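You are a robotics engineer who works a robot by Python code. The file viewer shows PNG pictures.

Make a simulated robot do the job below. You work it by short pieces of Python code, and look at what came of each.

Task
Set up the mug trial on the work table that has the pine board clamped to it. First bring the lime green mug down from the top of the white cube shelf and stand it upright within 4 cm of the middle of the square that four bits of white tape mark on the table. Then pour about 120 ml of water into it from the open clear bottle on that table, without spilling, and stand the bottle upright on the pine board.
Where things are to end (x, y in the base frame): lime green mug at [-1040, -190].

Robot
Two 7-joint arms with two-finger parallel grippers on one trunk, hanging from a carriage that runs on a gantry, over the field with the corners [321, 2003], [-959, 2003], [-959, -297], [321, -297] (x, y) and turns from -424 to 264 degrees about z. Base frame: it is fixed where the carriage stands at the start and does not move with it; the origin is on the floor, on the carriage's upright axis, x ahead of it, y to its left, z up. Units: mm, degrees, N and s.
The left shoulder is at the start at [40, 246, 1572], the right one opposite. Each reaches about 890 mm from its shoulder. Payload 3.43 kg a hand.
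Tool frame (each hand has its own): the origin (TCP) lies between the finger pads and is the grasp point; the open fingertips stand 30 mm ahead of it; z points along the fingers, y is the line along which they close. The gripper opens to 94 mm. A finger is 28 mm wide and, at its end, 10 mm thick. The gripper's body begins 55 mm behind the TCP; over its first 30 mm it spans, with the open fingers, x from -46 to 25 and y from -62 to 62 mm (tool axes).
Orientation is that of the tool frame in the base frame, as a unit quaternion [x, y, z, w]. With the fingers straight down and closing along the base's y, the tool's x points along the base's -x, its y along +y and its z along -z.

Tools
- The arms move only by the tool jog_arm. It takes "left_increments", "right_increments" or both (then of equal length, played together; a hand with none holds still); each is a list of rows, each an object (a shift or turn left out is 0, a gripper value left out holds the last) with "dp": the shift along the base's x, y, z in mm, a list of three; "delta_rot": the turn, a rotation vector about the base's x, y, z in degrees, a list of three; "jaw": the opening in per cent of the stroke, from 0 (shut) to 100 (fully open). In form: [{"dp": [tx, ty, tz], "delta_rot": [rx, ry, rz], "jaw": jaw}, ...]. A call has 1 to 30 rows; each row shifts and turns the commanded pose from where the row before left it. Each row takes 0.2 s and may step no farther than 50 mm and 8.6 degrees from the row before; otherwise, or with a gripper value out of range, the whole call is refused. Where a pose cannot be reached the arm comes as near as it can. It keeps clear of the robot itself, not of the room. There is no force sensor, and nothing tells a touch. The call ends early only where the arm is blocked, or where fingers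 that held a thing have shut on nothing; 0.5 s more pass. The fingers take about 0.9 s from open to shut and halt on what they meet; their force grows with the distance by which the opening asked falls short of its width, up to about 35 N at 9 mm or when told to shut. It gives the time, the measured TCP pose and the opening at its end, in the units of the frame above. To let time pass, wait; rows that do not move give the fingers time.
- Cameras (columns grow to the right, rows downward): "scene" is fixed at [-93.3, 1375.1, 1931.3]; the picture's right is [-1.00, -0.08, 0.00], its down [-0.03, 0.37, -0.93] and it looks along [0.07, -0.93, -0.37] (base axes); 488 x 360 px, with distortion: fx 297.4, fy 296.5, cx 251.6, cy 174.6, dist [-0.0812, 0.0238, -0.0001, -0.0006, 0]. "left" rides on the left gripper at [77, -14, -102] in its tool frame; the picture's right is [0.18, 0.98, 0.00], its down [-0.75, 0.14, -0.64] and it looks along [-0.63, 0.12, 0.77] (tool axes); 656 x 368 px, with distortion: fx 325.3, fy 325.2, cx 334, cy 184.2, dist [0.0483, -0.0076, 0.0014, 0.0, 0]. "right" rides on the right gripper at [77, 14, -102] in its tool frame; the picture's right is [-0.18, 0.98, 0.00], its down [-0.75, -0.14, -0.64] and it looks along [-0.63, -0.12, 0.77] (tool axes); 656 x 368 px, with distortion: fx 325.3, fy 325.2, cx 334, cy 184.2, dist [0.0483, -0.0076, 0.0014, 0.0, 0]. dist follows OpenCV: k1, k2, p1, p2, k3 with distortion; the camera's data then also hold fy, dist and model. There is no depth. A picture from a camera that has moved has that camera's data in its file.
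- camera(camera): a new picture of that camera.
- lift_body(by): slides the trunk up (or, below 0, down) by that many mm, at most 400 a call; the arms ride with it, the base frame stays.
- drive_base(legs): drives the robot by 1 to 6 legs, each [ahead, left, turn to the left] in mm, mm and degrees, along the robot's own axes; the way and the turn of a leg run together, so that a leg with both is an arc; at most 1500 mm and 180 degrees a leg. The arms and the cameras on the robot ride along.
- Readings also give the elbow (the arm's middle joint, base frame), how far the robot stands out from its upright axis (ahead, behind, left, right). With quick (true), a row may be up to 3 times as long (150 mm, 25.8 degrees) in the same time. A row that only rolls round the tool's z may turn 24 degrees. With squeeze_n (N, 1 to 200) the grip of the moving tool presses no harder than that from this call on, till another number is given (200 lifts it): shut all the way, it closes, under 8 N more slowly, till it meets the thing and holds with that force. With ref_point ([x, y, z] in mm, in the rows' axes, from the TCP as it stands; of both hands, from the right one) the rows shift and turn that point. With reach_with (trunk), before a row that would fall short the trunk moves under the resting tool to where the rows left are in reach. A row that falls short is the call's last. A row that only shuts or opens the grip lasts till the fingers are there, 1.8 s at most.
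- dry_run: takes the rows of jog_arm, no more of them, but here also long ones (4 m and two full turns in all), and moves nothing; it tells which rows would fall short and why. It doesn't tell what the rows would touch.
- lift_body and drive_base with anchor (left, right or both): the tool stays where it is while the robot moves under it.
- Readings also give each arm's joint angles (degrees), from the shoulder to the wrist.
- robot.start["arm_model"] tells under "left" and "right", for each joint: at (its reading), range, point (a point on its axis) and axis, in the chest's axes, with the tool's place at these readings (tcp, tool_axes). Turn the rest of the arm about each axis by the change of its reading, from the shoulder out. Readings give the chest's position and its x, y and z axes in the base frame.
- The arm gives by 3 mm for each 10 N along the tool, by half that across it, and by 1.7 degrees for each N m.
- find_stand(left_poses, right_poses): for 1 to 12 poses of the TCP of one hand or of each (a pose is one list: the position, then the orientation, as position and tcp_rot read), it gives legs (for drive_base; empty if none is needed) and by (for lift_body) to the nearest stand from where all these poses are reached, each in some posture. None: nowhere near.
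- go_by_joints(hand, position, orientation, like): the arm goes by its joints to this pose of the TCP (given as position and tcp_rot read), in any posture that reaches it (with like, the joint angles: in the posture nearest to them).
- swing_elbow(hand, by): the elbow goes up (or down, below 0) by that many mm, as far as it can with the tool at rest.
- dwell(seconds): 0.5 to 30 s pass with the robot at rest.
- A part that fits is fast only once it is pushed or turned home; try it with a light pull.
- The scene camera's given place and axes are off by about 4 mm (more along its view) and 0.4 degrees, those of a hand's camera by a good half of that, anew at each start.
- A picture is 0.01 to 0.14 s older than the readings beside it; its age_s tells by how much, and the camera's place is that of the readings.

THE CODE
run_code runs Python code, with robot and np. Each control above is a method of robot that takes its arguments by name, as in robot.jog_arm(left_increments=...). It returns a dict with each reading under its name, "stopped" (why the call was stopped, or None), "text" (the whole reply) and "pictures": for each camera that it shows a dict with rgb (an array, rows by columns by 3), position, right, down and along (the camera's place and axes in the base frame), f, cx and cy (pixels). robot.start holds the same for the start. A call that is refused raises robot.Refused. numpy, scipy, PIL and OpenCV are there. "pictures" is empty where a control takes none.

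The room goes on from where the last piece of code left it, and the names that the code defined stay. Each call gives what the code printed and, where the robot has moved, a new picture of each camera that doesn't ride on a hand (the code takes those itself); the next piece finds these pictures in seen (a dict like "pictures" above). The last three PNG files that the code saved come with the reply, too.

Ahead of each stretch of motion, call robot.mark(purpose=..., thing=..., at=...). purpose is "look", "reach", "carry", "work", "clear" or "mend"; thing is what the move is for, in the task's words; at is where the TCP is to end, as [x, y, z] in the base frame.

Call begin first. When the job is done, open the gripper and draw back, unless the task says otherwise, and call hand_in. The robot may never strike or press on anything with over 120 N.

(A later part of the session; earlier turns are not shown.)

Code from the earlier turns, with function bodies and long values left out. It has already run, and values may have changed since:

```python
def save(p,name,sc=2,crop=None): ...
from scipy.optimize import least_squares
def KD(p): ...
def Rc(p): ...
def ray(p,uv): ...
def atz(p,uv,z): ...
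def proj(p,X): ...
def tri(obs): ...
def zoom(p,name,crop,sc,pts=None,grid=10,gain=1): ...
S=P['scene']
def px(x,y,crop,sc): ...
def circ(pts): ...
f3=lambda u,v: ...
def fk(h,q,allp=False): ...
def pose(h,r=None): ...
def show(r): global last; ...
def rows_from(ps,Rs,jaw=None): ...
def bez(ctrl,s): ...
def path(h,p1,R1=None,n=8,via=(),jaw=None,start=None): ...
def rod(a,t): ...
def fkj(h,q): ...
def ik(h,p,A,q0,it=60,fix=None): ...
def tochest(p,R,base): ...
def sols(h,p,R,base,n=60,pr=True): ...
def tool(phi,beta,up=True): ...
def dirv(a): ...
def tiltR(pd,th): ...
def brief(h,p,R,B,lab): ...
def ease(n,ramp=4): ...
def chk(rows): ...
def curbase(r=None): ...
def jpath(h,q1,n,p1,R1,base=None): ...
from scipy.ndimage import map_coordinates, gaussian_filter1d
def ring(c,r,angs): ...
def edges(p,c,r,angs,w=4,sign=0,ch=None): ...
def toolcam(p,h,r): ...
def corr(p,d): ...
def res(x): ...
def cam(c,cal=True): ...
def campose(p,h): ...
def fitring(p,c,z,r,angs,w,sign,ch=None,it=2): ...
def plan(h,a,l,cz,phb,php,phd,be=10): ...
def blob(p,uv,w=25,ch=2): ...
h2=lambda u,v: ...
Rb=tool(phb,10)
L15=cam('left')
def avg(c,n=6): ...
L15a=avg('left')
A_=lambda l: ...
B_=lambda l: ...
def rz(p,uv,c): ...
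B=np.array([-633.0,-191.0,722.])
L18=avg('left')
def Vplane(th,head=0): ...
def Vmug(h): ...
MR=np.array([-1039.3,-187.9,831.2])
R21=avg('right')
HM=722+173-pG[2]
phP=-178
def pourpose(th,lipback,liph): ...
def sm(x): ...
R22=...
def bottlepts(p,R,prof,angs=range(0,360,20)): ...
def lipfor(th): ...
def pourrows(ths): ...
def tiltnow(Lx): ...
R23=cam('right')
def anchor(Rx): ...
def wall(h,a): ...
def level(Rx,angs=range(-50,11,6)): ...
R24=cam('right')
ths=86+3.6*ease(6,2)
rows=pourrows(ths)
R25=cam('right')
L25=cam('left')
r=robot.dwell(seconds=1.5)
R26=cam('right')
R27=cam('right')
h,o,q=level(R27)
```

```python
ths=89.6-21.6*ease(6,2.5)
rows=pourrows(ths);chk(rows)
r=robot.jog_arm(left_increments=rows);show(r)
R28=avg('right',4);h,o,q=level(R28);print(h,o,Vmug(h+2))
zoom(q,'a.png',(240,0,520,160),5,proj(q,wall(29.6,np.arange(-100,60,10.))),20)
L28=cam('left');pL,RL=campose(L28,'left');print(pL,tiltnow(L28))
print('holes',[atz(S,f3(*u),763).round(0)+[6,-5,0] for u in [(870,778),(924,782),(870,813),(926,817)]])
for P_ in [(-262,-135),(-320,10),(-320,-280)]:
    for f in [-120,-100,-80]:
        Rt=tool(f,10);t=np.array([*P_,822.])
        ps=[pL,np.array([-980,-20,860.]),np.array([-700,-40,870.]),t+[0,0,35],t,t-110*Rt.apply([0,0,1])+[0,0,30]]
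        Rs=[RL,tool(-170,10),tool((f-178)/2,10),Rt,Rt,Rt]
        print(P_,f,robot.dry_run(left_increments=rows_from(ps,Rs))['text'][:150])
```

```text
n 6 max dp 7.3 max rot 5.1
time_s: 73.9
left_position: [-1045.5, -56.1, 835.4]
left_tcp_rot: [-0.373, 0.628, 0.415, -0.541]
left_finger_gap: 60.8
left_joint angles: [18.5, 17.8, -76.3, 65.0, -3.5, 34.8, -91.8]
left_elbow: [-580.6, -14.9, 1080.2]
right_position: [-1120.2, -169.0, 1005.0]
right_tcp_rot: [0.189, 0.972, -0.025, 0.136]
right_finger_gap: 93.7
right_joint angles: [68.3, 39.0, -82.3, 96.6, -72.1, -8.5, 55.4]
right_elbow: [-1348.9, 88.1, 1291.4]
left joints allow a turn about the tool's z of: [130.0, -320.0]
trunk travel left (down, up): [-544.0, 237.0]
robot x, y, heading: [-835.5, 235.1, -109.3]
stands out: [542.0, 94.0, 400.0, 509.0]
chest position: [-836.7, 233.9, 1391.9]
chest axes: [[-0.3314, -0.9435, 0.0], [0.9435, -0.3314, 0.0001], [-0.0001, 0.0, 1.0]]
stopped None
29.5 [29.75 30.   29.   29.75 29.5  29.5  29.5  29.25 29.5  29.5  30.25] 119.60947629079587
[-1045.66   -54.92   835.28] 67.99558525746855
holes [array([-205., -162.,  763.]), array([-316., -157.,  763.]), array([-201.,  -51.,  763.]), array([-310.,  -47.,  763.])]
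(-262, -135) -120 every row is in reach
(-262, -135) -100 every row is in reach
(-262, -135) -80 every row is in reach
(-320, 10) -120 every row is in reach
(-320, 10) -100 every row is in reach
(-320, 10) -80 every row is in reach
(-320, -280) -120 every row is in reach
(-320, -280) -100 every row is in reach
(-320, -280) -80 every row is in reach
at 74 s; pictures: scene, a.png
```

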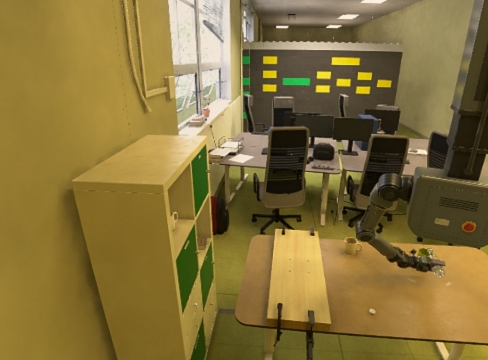

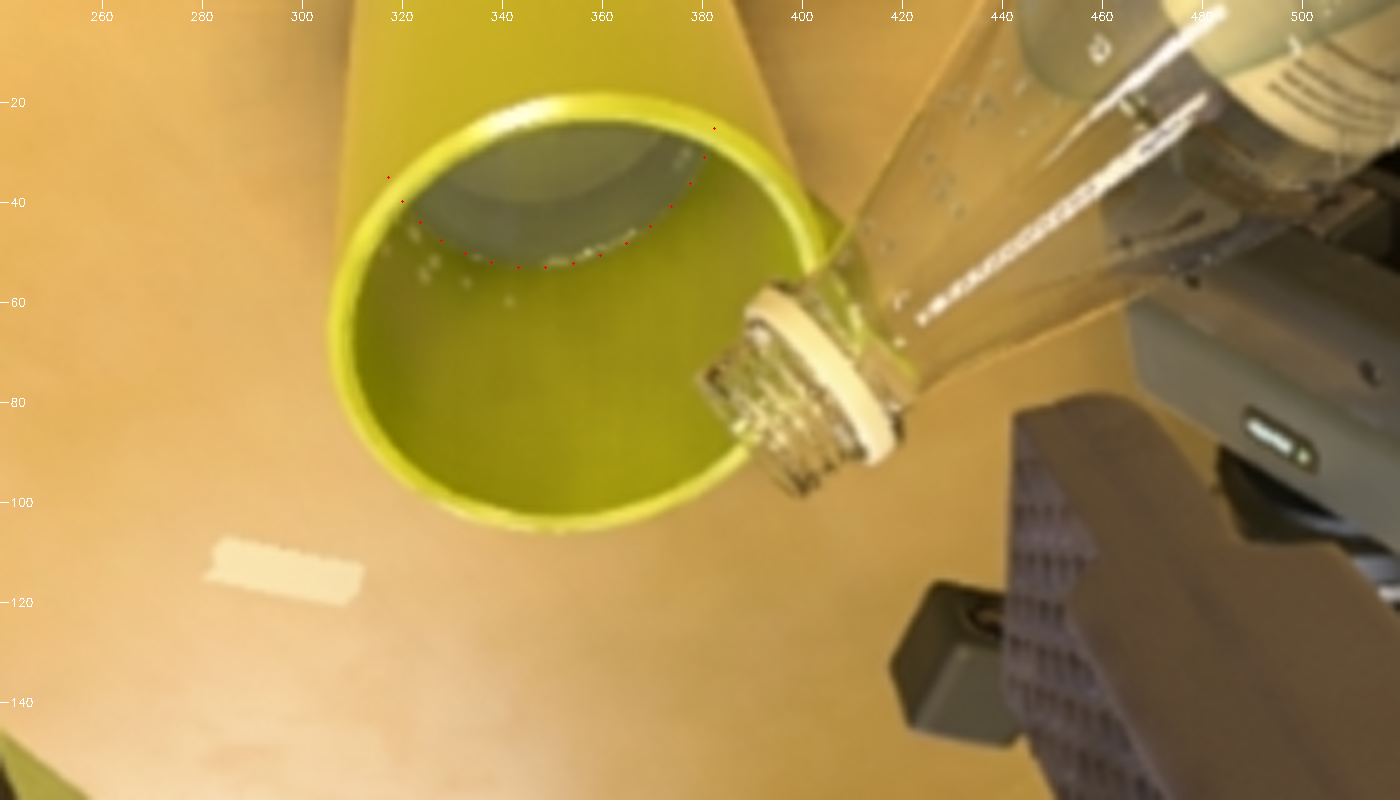

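```python
phT=-100;Rt=tool(phT,10);pT=np.array([-305,-245,858.])
n=28
ctrl=[pL,pL+[0,70,12],[-700,10,880],[-400,-130,890],pT+[0,0,25],pT]
fine=np.array([bez(ctrl,s) for s in np.linspace(0,1,400)]);arc=np.r_[0,np.cumsum(np.linalg.norm(np.diff(fine,axis=0),axis=1))]
tt=np.linspace(0,1,n+1);u=sm(tt)**1.15
ps=[np.array([np.interp(x*arc[-1],arc,fine[:,k]) for k in range(3)]) for x in u]
ths=68*(1-sm(tt/.5));phs=phP+(phT-phP)*sm((tt-.2)/.75)
Rs=[tiltR(f+90,t)*tool(f,10) for f,t in zip(phs,ths)];Rs[0]=RL
for p,R,t in list(zip(ps,Rs,ths))[::2]:
    mo=p+(R*Rb.inv()).apply([0,0,HM]);print(p.round(0),round(t),'mouth',mo.round(0),'low corner',(p+R.apply([-46,-62,-55])).round(0))
rows=rows_from(ps,Rs);chk(rows);d=robot.dry_run(left_increments=rows+[{'dp':[0,0,-40]},{'dp':list(-110*Rt.apply([0,0,1]))}]);print(d['text'])
if 'every' in d['text']:
    robot.mark(purpose='carry',thing='open clear bottle',at=[-305,-245,824])
    r=robot.jog_arm(left_increments=rows);show(r)
    L29=cam('left');R29=cam('right');pL,RL=campose(L29,'left');print(pL,np.degrees((RL*Rt.inv()).as_rotvec()))
    save(L29,'l.png');save(R29,'r.png');zoom(L15a,'a.png',(0,80,60,330),4,None,20)
```

```text
[-1046.   -55.   835.] 68 mouth [-1041.  -161.   878.] low corner [-984.  -42.  765.]
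[-1045.   -49.   836.] 64 mouth [-1041.  -152.   886.] low corner [-983.  -41.  765.]
[-1029.   -34.   841.] 55 mouth [-1025.  -127.   907.] low corner [-966.  -38.  769.]
[-990.  -22.  846.] 41 mouth [-988.  -98.  932.] low corner [-927.  -43.  779.]
[-934.  -18.  853.] 27 mouth [-930.  -69.  955.] low corner [-869.  -52.  793.]
[-864.  -22.  859.] 13 mouth [-859.  -48.  971.] low corner [-793.  -61.  810.]
[-784.  -33.  866.] 4 mouth [-781.  -40.  980.] low corner [-705.  -69.  826.]
[-698.  -52.  871.] 0 mouth [-698.  -52.  986.] low corner [-613.  -75.  836.]
[-610.  -78.  876.] 0 mouth [-610.  -78.  990.] low corner [-523.  -85.  840.]
[-527. -110.  879.] 0 mouth [-527. -110.  993.] low corner [-439. -100.  843.]
[-451. -145.  880.] 0 mouth [-451. -145.  994.] low corner [-367. -120.  844.]
[-387. -181.  879.] 0 mouth [-387. -181.  993.] low corner [-308. -144.  843.]
[-340. -214.  875.] 0 mouth [-340. -214.  989.] low corner [-265. -168.  839.]
[-312. -238.  867.] 0 mouth [-312. -238.  981.] low corner [-240. -188.  831.]
[-305. -245.  858.] 0 mouth [-305. -245.  972.] low corner [-233. -195.  822.]
n 28 max dp 45.7 max rot 7.5
every row is in reach
time_s: 79.8
left_position: [-303.3, -247.5, 858.5]
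left_tcp_rot: [-0.493, 0.586, -0.411, -0.495]
left_finger_gap: 60.8
left_joint angles: [-21.0, 50.7, -40.2, 46.4, 62.5, 23.6, -88.9]
left_elbow: [-361.2, 92.0, 1167.9]
right_position: [-1120.5, -169.0, 1005.1]
right_tcp_rot: [0.189, 0.972, -0.025, 0.136]
right_finger_gap: 93.7
right_joint angles: [68.2, 39.0, -82.3, 96.5, -72.0, -8.5, 55.3]
right_elbow: [-1346.9, 89.0, 1291.2]
left joints allow a turn about the tool's z of: [100.0, -360.0]
trunk travel left (down, up): [-544.0, 237.0]
robot x, y, heading: [-835.5, 235.1, -109.3]
stands out: [542.0, 96.0, 706.0, 509.0]
chest position: [-835.6, 235.7, 1391.9]
chest axes: [[-0.3314, -0.9435, 0.0], [0.9435, -0.3314, -0.0002], [0.0002, 0.0, 1.0]]
stopped None
[-305.38 -245.47  858.16] [ 0.05  0.34 -0.15]
at 80 s; pictures: scene, l.png, r.png, a.png
```

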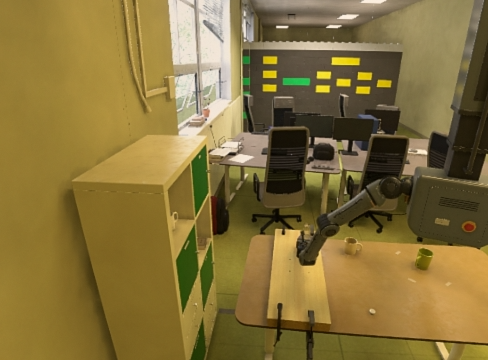

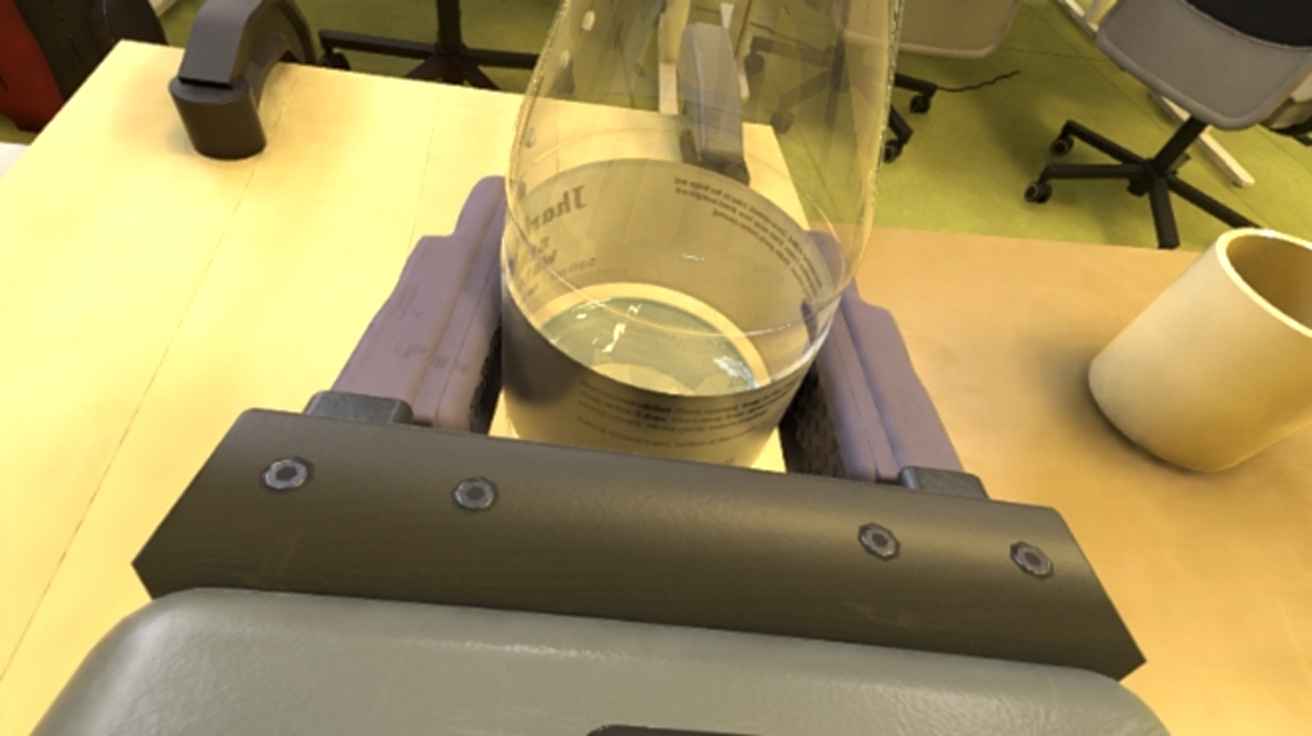

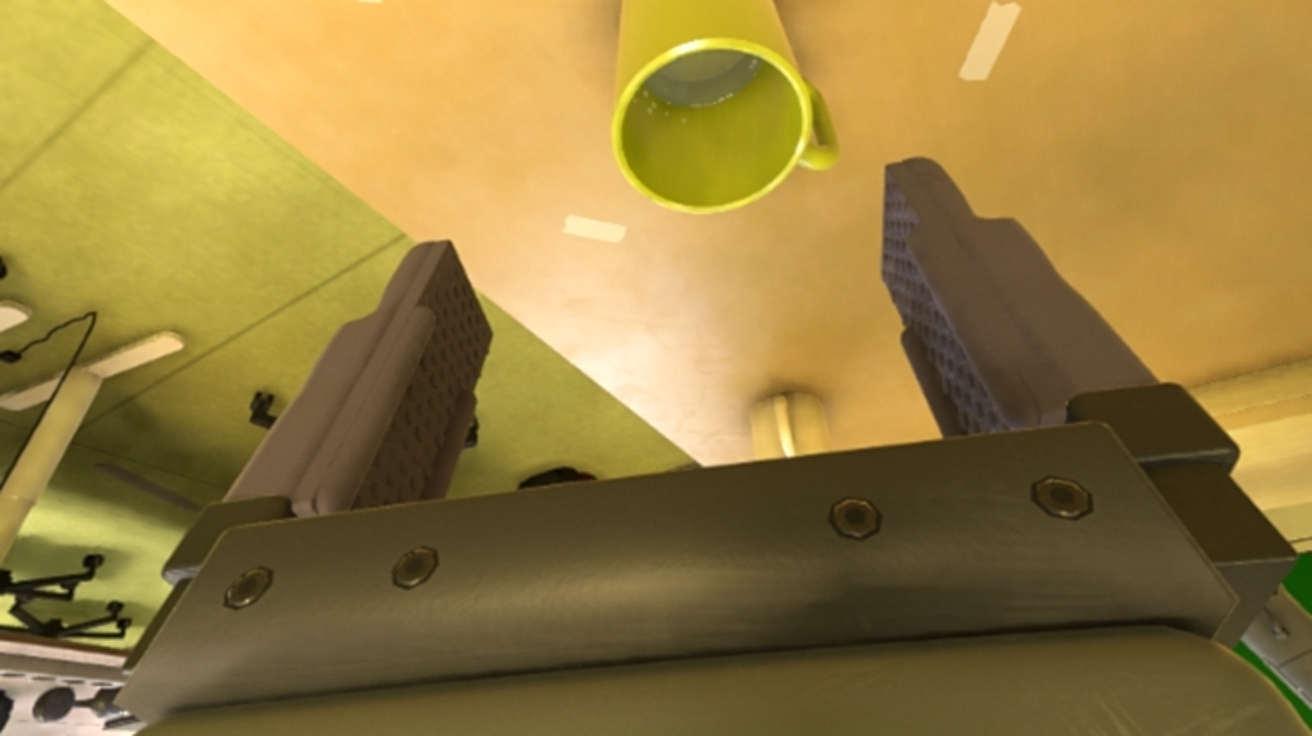

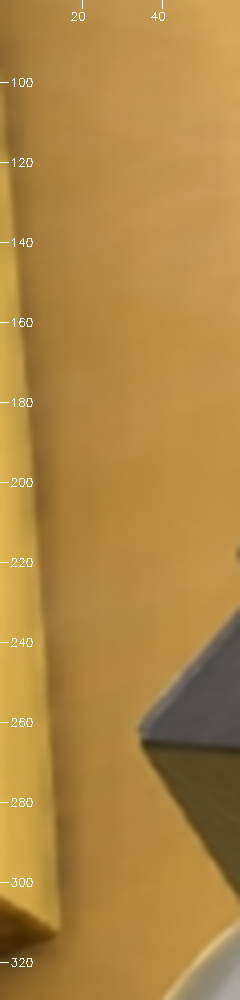

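```python
be=np.array([atz(L15,u,722.3) for u in [(0,100),(3.6,140),(8,200),(11.5,260),(14.2,310)]]);print(be)
k=np.polyfit(be[:,1],be[:,0],1);print(k)
def onside(p,uv,dx=0):
    o,d=ray(p,uv);t=(k[0]*o[1]+k[1]+dx-o[0])/(d[0]-k[0]*d[1]);return o+t*d
print('L29 top edge',[onside(L29,h2(*u)) for u in [(772,126),(790,175),(806,220)]])
print(tri([(L29,h2(772,126)),(S,f3(952,692))]),tri([(L29,h2(121,40)),(S,f3(826,687))]))
R29=avg('right',4);L29=avg('left',4)
zoom(R29,'a.png',(576,160,656,290),8,None,10)
zoom(S,'b.png',(260,305,340,340),14,None,10)
q=dict(L18);q['rgb']=L29['rgb']
for hh in [33,36,39]: print(hh,[np.linalg.norm(atz(q,h2(*u),722+hh)[:2]-B[:2]).round(1) for u in [(560,315),(620,297),(690,312),(740,352)]])
```

```text
[[-414.02 -415.67  722.3 ]
 [-411.71 -355.22  722.3 ]
 [-408.62 -281.43  722.3 ]
 [-406.04 -222.75  722.3 ]
 [-404.41 -182.39  722.3 ]]
[   0.04 -396.86]
L29 top edge [array([-416.63, -476.16,  776.82]), array([-414.75, -431.  ,  776.84]), array([-413.29, -395.76,  776.4 ])]
(array([-418.48, -482.17,  775.58]), [np.float64(1.8840313425982074), np.float64(1.8840313425982431)]) (array([-116.3 , -482.49,  778.9 ]), [np.float64(0.475796242479813), np.float64(0.4757962424799293)])
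33 [np.float64(34.2), np.float64(37.2), np.float64(37.1), np.float64(34.5)]
36 [np.float64(31.8), np.float64(34.2), np.float64(34.0), np.float64(32.0)]
39 [np.float64(29.5), np.float64(31.1), np.float64(30.9), np.float64(29.5)]
at 80 s; pictures: a.png, b.png
```

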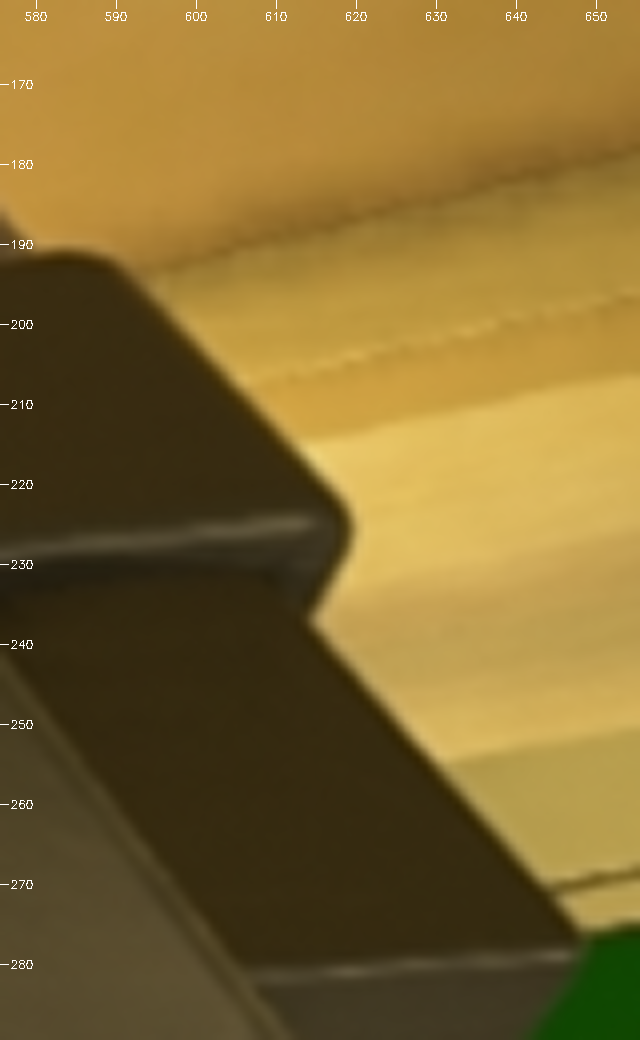

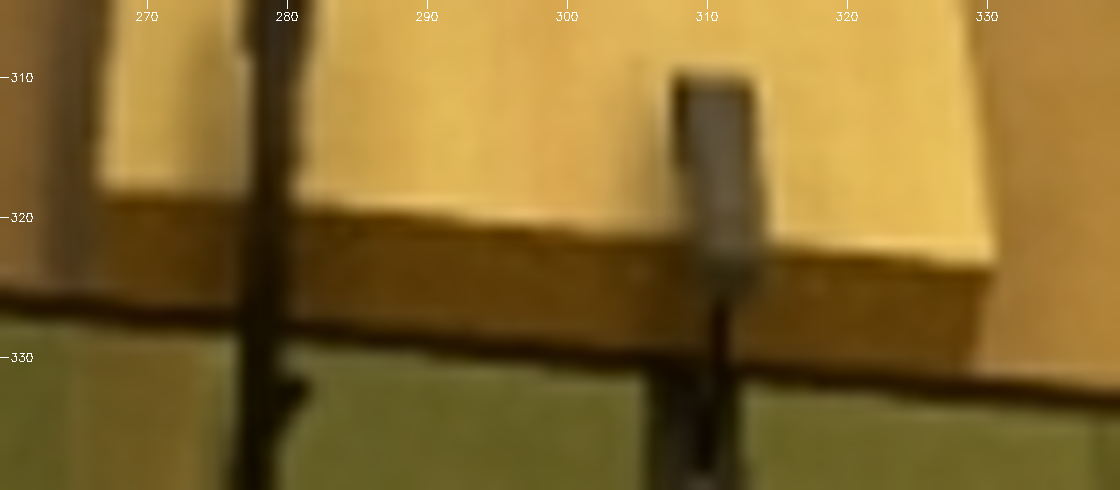

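```python
for u in [(620,186.3),(650,178.8),(620,204.5),(620,213.7),(650,207.3)]: print(u,onside(R29,u))
b=atz(R29,(620,186.3),722.3);dx=b[0]-np.polyval(k,b[1]);print(dx,onside(R29,(620,213.7),dx),onside(R29,(650,207.3),dx))
b=atz(S,(329,331),722.3);print(b,rz(S,(330.3,323.6),b[:2]))
```

```text
(620, 186.3) [-393.01   92.7   722.57]
(650, 178.8) [-391.01  140.74  722.26]
(620, 204.5) [-393.71   75.68  760.82]
(620, 213.7) [-394.06   67.32  779.5 ]
(650, 207.3) [-392.14  113.66  779.64]
0.610223743946051 [-393.45   67.46  779.28] [-391.52  113.84  779.41]
[-383.49  335.45  722.3 ] (np.float64(0.5617682345415232), np.float64(772.2206281672813))
at 80 s; pictures: none, as the robot has not moved
```

```python
pL,RL=campose(L29,'left');print(pL)
rv=np.degrees((Rt*RL.inv()).as_rotvec());tot=pL[2]-835.0
w=np.array([5,8,5.5,3,1.5]);w=w/w.sum()
robot.mark(purpose='carry',thing='open clear bottle',at=[-305,-245,836])
r=robot.jog_arm(left_increments=[{'dp':[0,0,float(-tot*x)],'delta_rot':[float(v) for v in rv*x]} for x in w]);show(r)
L30=cam('left');p,R=campose(L30,'left');print(p,np.degrees((R*Rt.inv()).as_rotvec()));save(L30,'l.png')
```

```text
[-305.38 -245.47  858.16]
time_s: 81.2
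left_position: [-304.4, -247.2, 838.1]
left_tcp_rot: [-0.493, 0.586, -0.413, -0.493]
left_finger_gap: 60.8
left_joint angles: [-16.4, 44.9, -38.5, 36.8, 61.3, 29.9, -88.4]
left_elbow: [-388.5, 86.9, 1140.2]
right_position: [-1120.0, -169.0, 1004.7]
right_tcp_rot: [0.189, 0.972, -0.025, 0.136]
right_finger_gap: 93.7
right_joint angles: [68.2, 39.0, -82.3, 96.5, -72.0, -8.5, 55.3]
right_elbow: [-1346.9, 89.0, 1291.2]
left joints allow a turn about the tool's z of: [100.0, -360.0]
trunk travel left (down, up): [-544.0, 237.0]
robot x, y, heading: [-835.5, 235.1, -109.3]
stands out: [542.0, 94.0, 706.0, 509.0]
chest position: [-835.4, 235.7, 1392.1]
chest axes: [[-0.3314, -0.9435, 0.0], [0.9435, -0.3314, 0.0002], [-0.0002, 0.0001, 1.0]]
stopped None
[-303.48 -244.91  837.82] [-0.03  0.24  0.08]
at 81 s; pictures: scene, l.png
```

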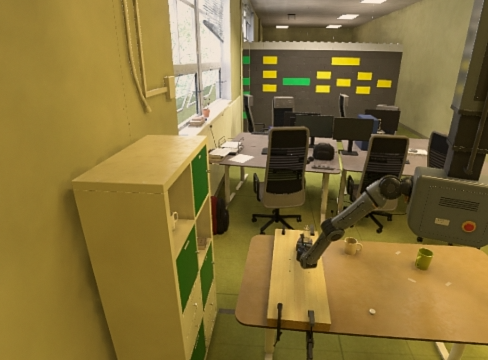

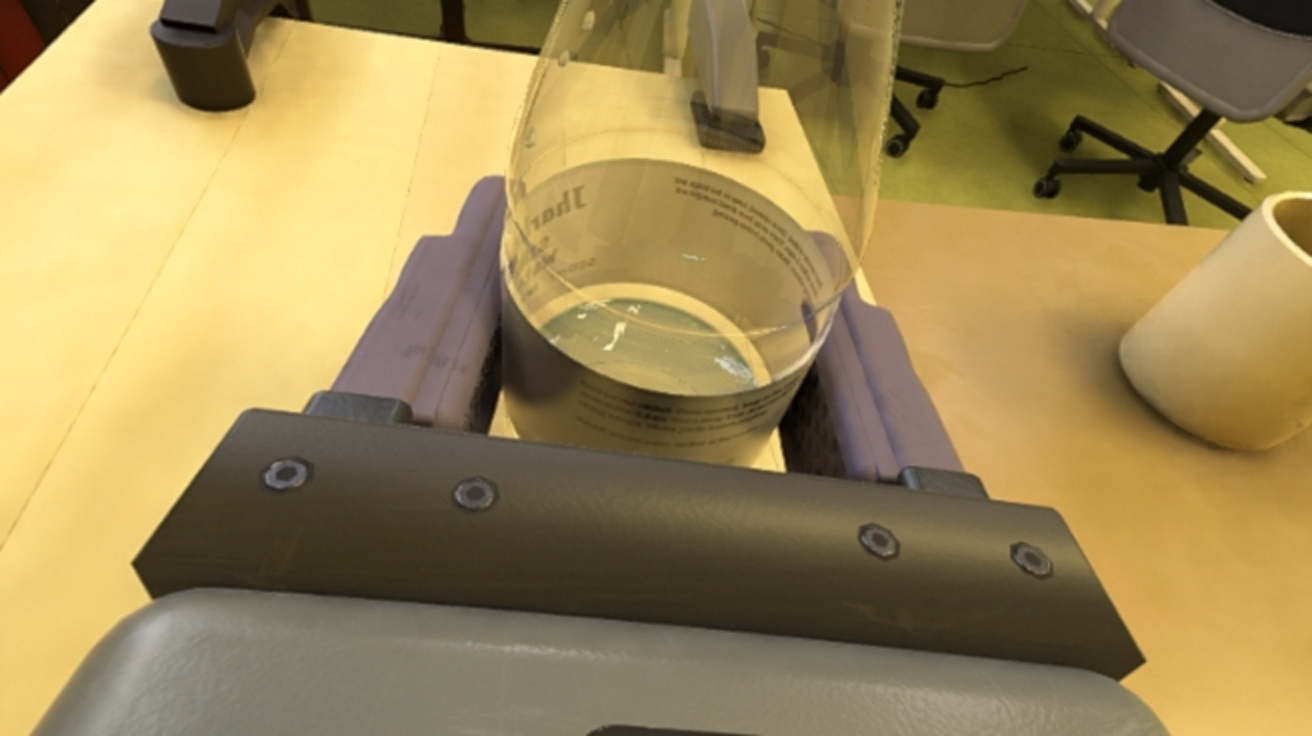

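```python
pL,RL=campose(L30,'left');zt_=Rt.apply([0,0,1])
pe=pL-140*zt_+[0,0,55]
rows=path('left',pe,None,7,via=[pL-100*zt_],start=(pL,RL));chk(rows);d=robot.dry_run(left_increments=rows);print(d['text'])
if 'every' in d['text']:
    robot.mark(purpose='clear',thing='open clear bottle',at=[float(v) for v in pe])
    r=robot.jog_arm(left_increments=[{'jaw':100}]);last=r;print(r['left_finger_gap'],r['left_position'],r['stopped'])
    if r['left_finger_gap']>85:
        r=robot.jog_arm(left_increments=rows);show(r)
    L31=avg('left',4);R31=avg('right',4);save(L31,'l.png');save(R31,'r.png')
    h,o,q=level(R31);print(h,o,Vmug(h+2))
```

```text
n 7 max dp 35.4 max rot 0.0
every row is in reach
93.9 [-303.5, -245.5, 836.6] None
time_s: 83.7
left_position: [-280.9, -109.3, 914.3]
left_tcp_rot: [-0.492, 0.588, -0.414, -0.49]
left_finger_gap: 93.9
left_joint angles: [-52.2, 54.6, -26.7, 66.3, 75.1, 22.2, -91.4]
left_elbow: [-316.1, 164.7, 1239.2]
right_position: [-1120.9, -168.8, 1005.9]
right_tcp_rot: [0.189, 0.972, -0.025, 0.136]
right_finger_gap: 93.7
right_joint angles: [68.3, 39.0, -82.3, 96.6, -72.1, -8.5, 55.4]
right_elbow: [-1348.9, 93.8, 1290.7]
left joints allow a turn about the tool's z of: [80.0, -360.0]
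trunk travel left (down, up): [-544.0, 237.0]
robot x, y, heading: [-835.5, 235.1, -109.3]
stands out: [542.0, 182.0, 699.0, 509.0]
chest position: [-835.8, 234.6, 1390.2]
chest axes: [[-0.3315, -0.9435, -0.0001], [0.9435, -0.3315, -0.0001], [0.0001, -0.0001, 1.0]]
stopped None
29.25 [29.25 29.25 28.75 29.   29.25 29.25 29.5  29.   29.5  30.   29.75] 118.61037483294234
at 84 s; pictures: scene, l.png, r.png
```

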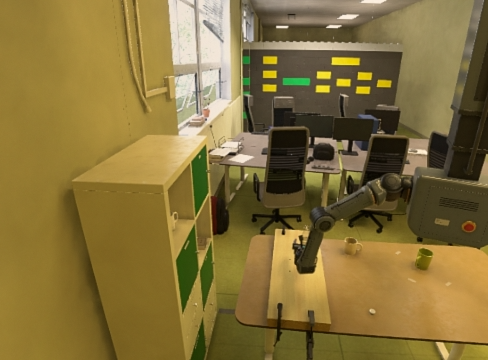

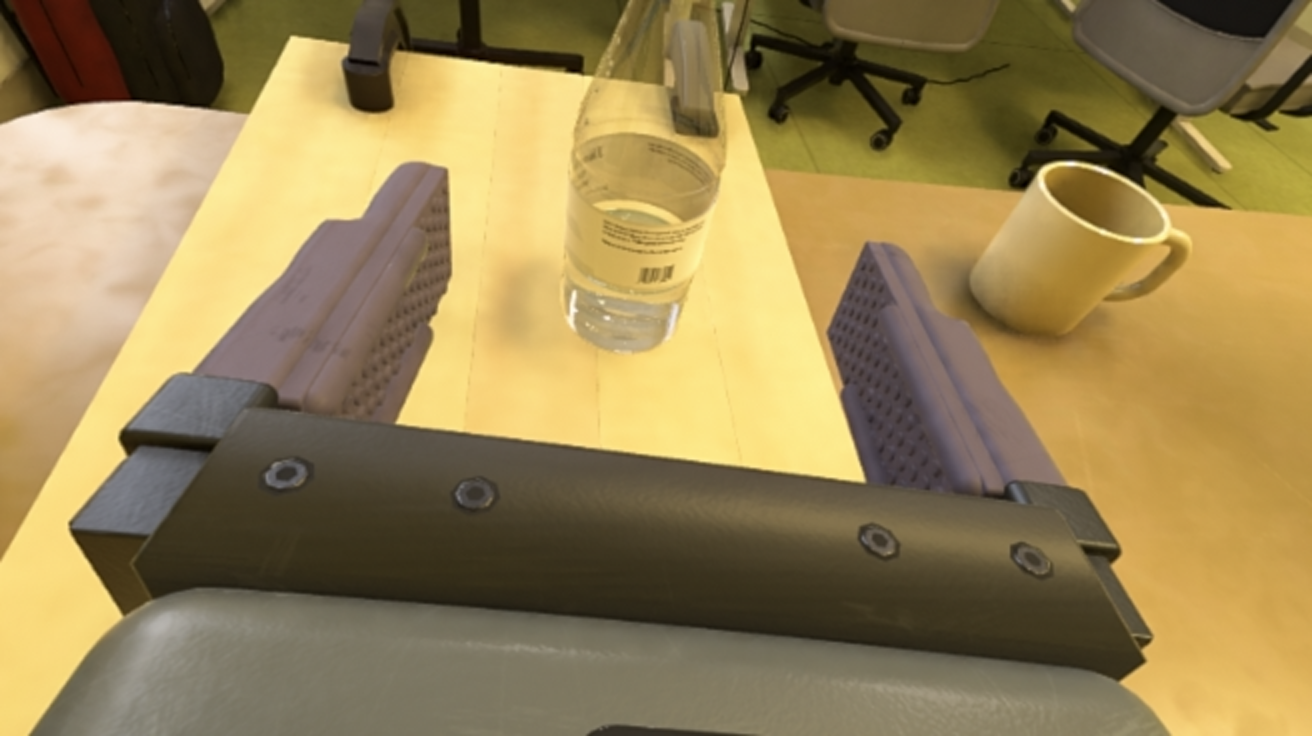

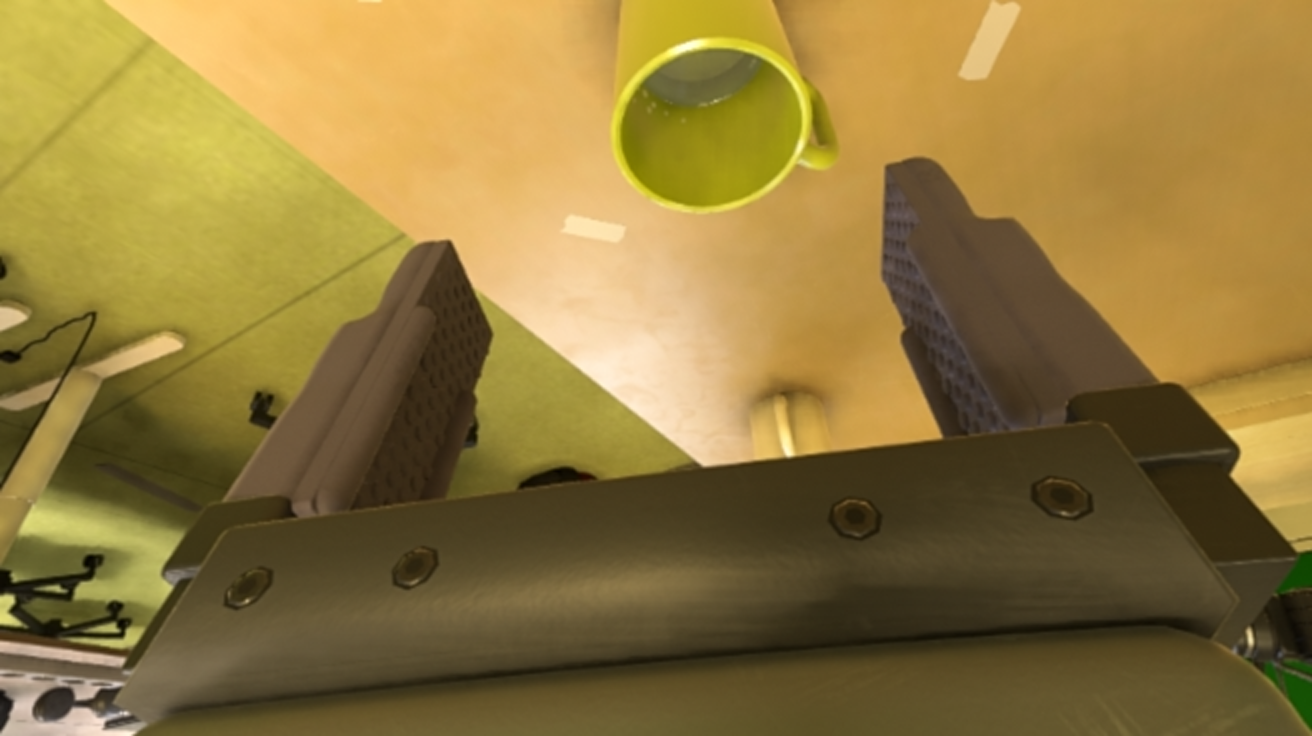

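Request:
hand_in()

```text
Handed in.
```

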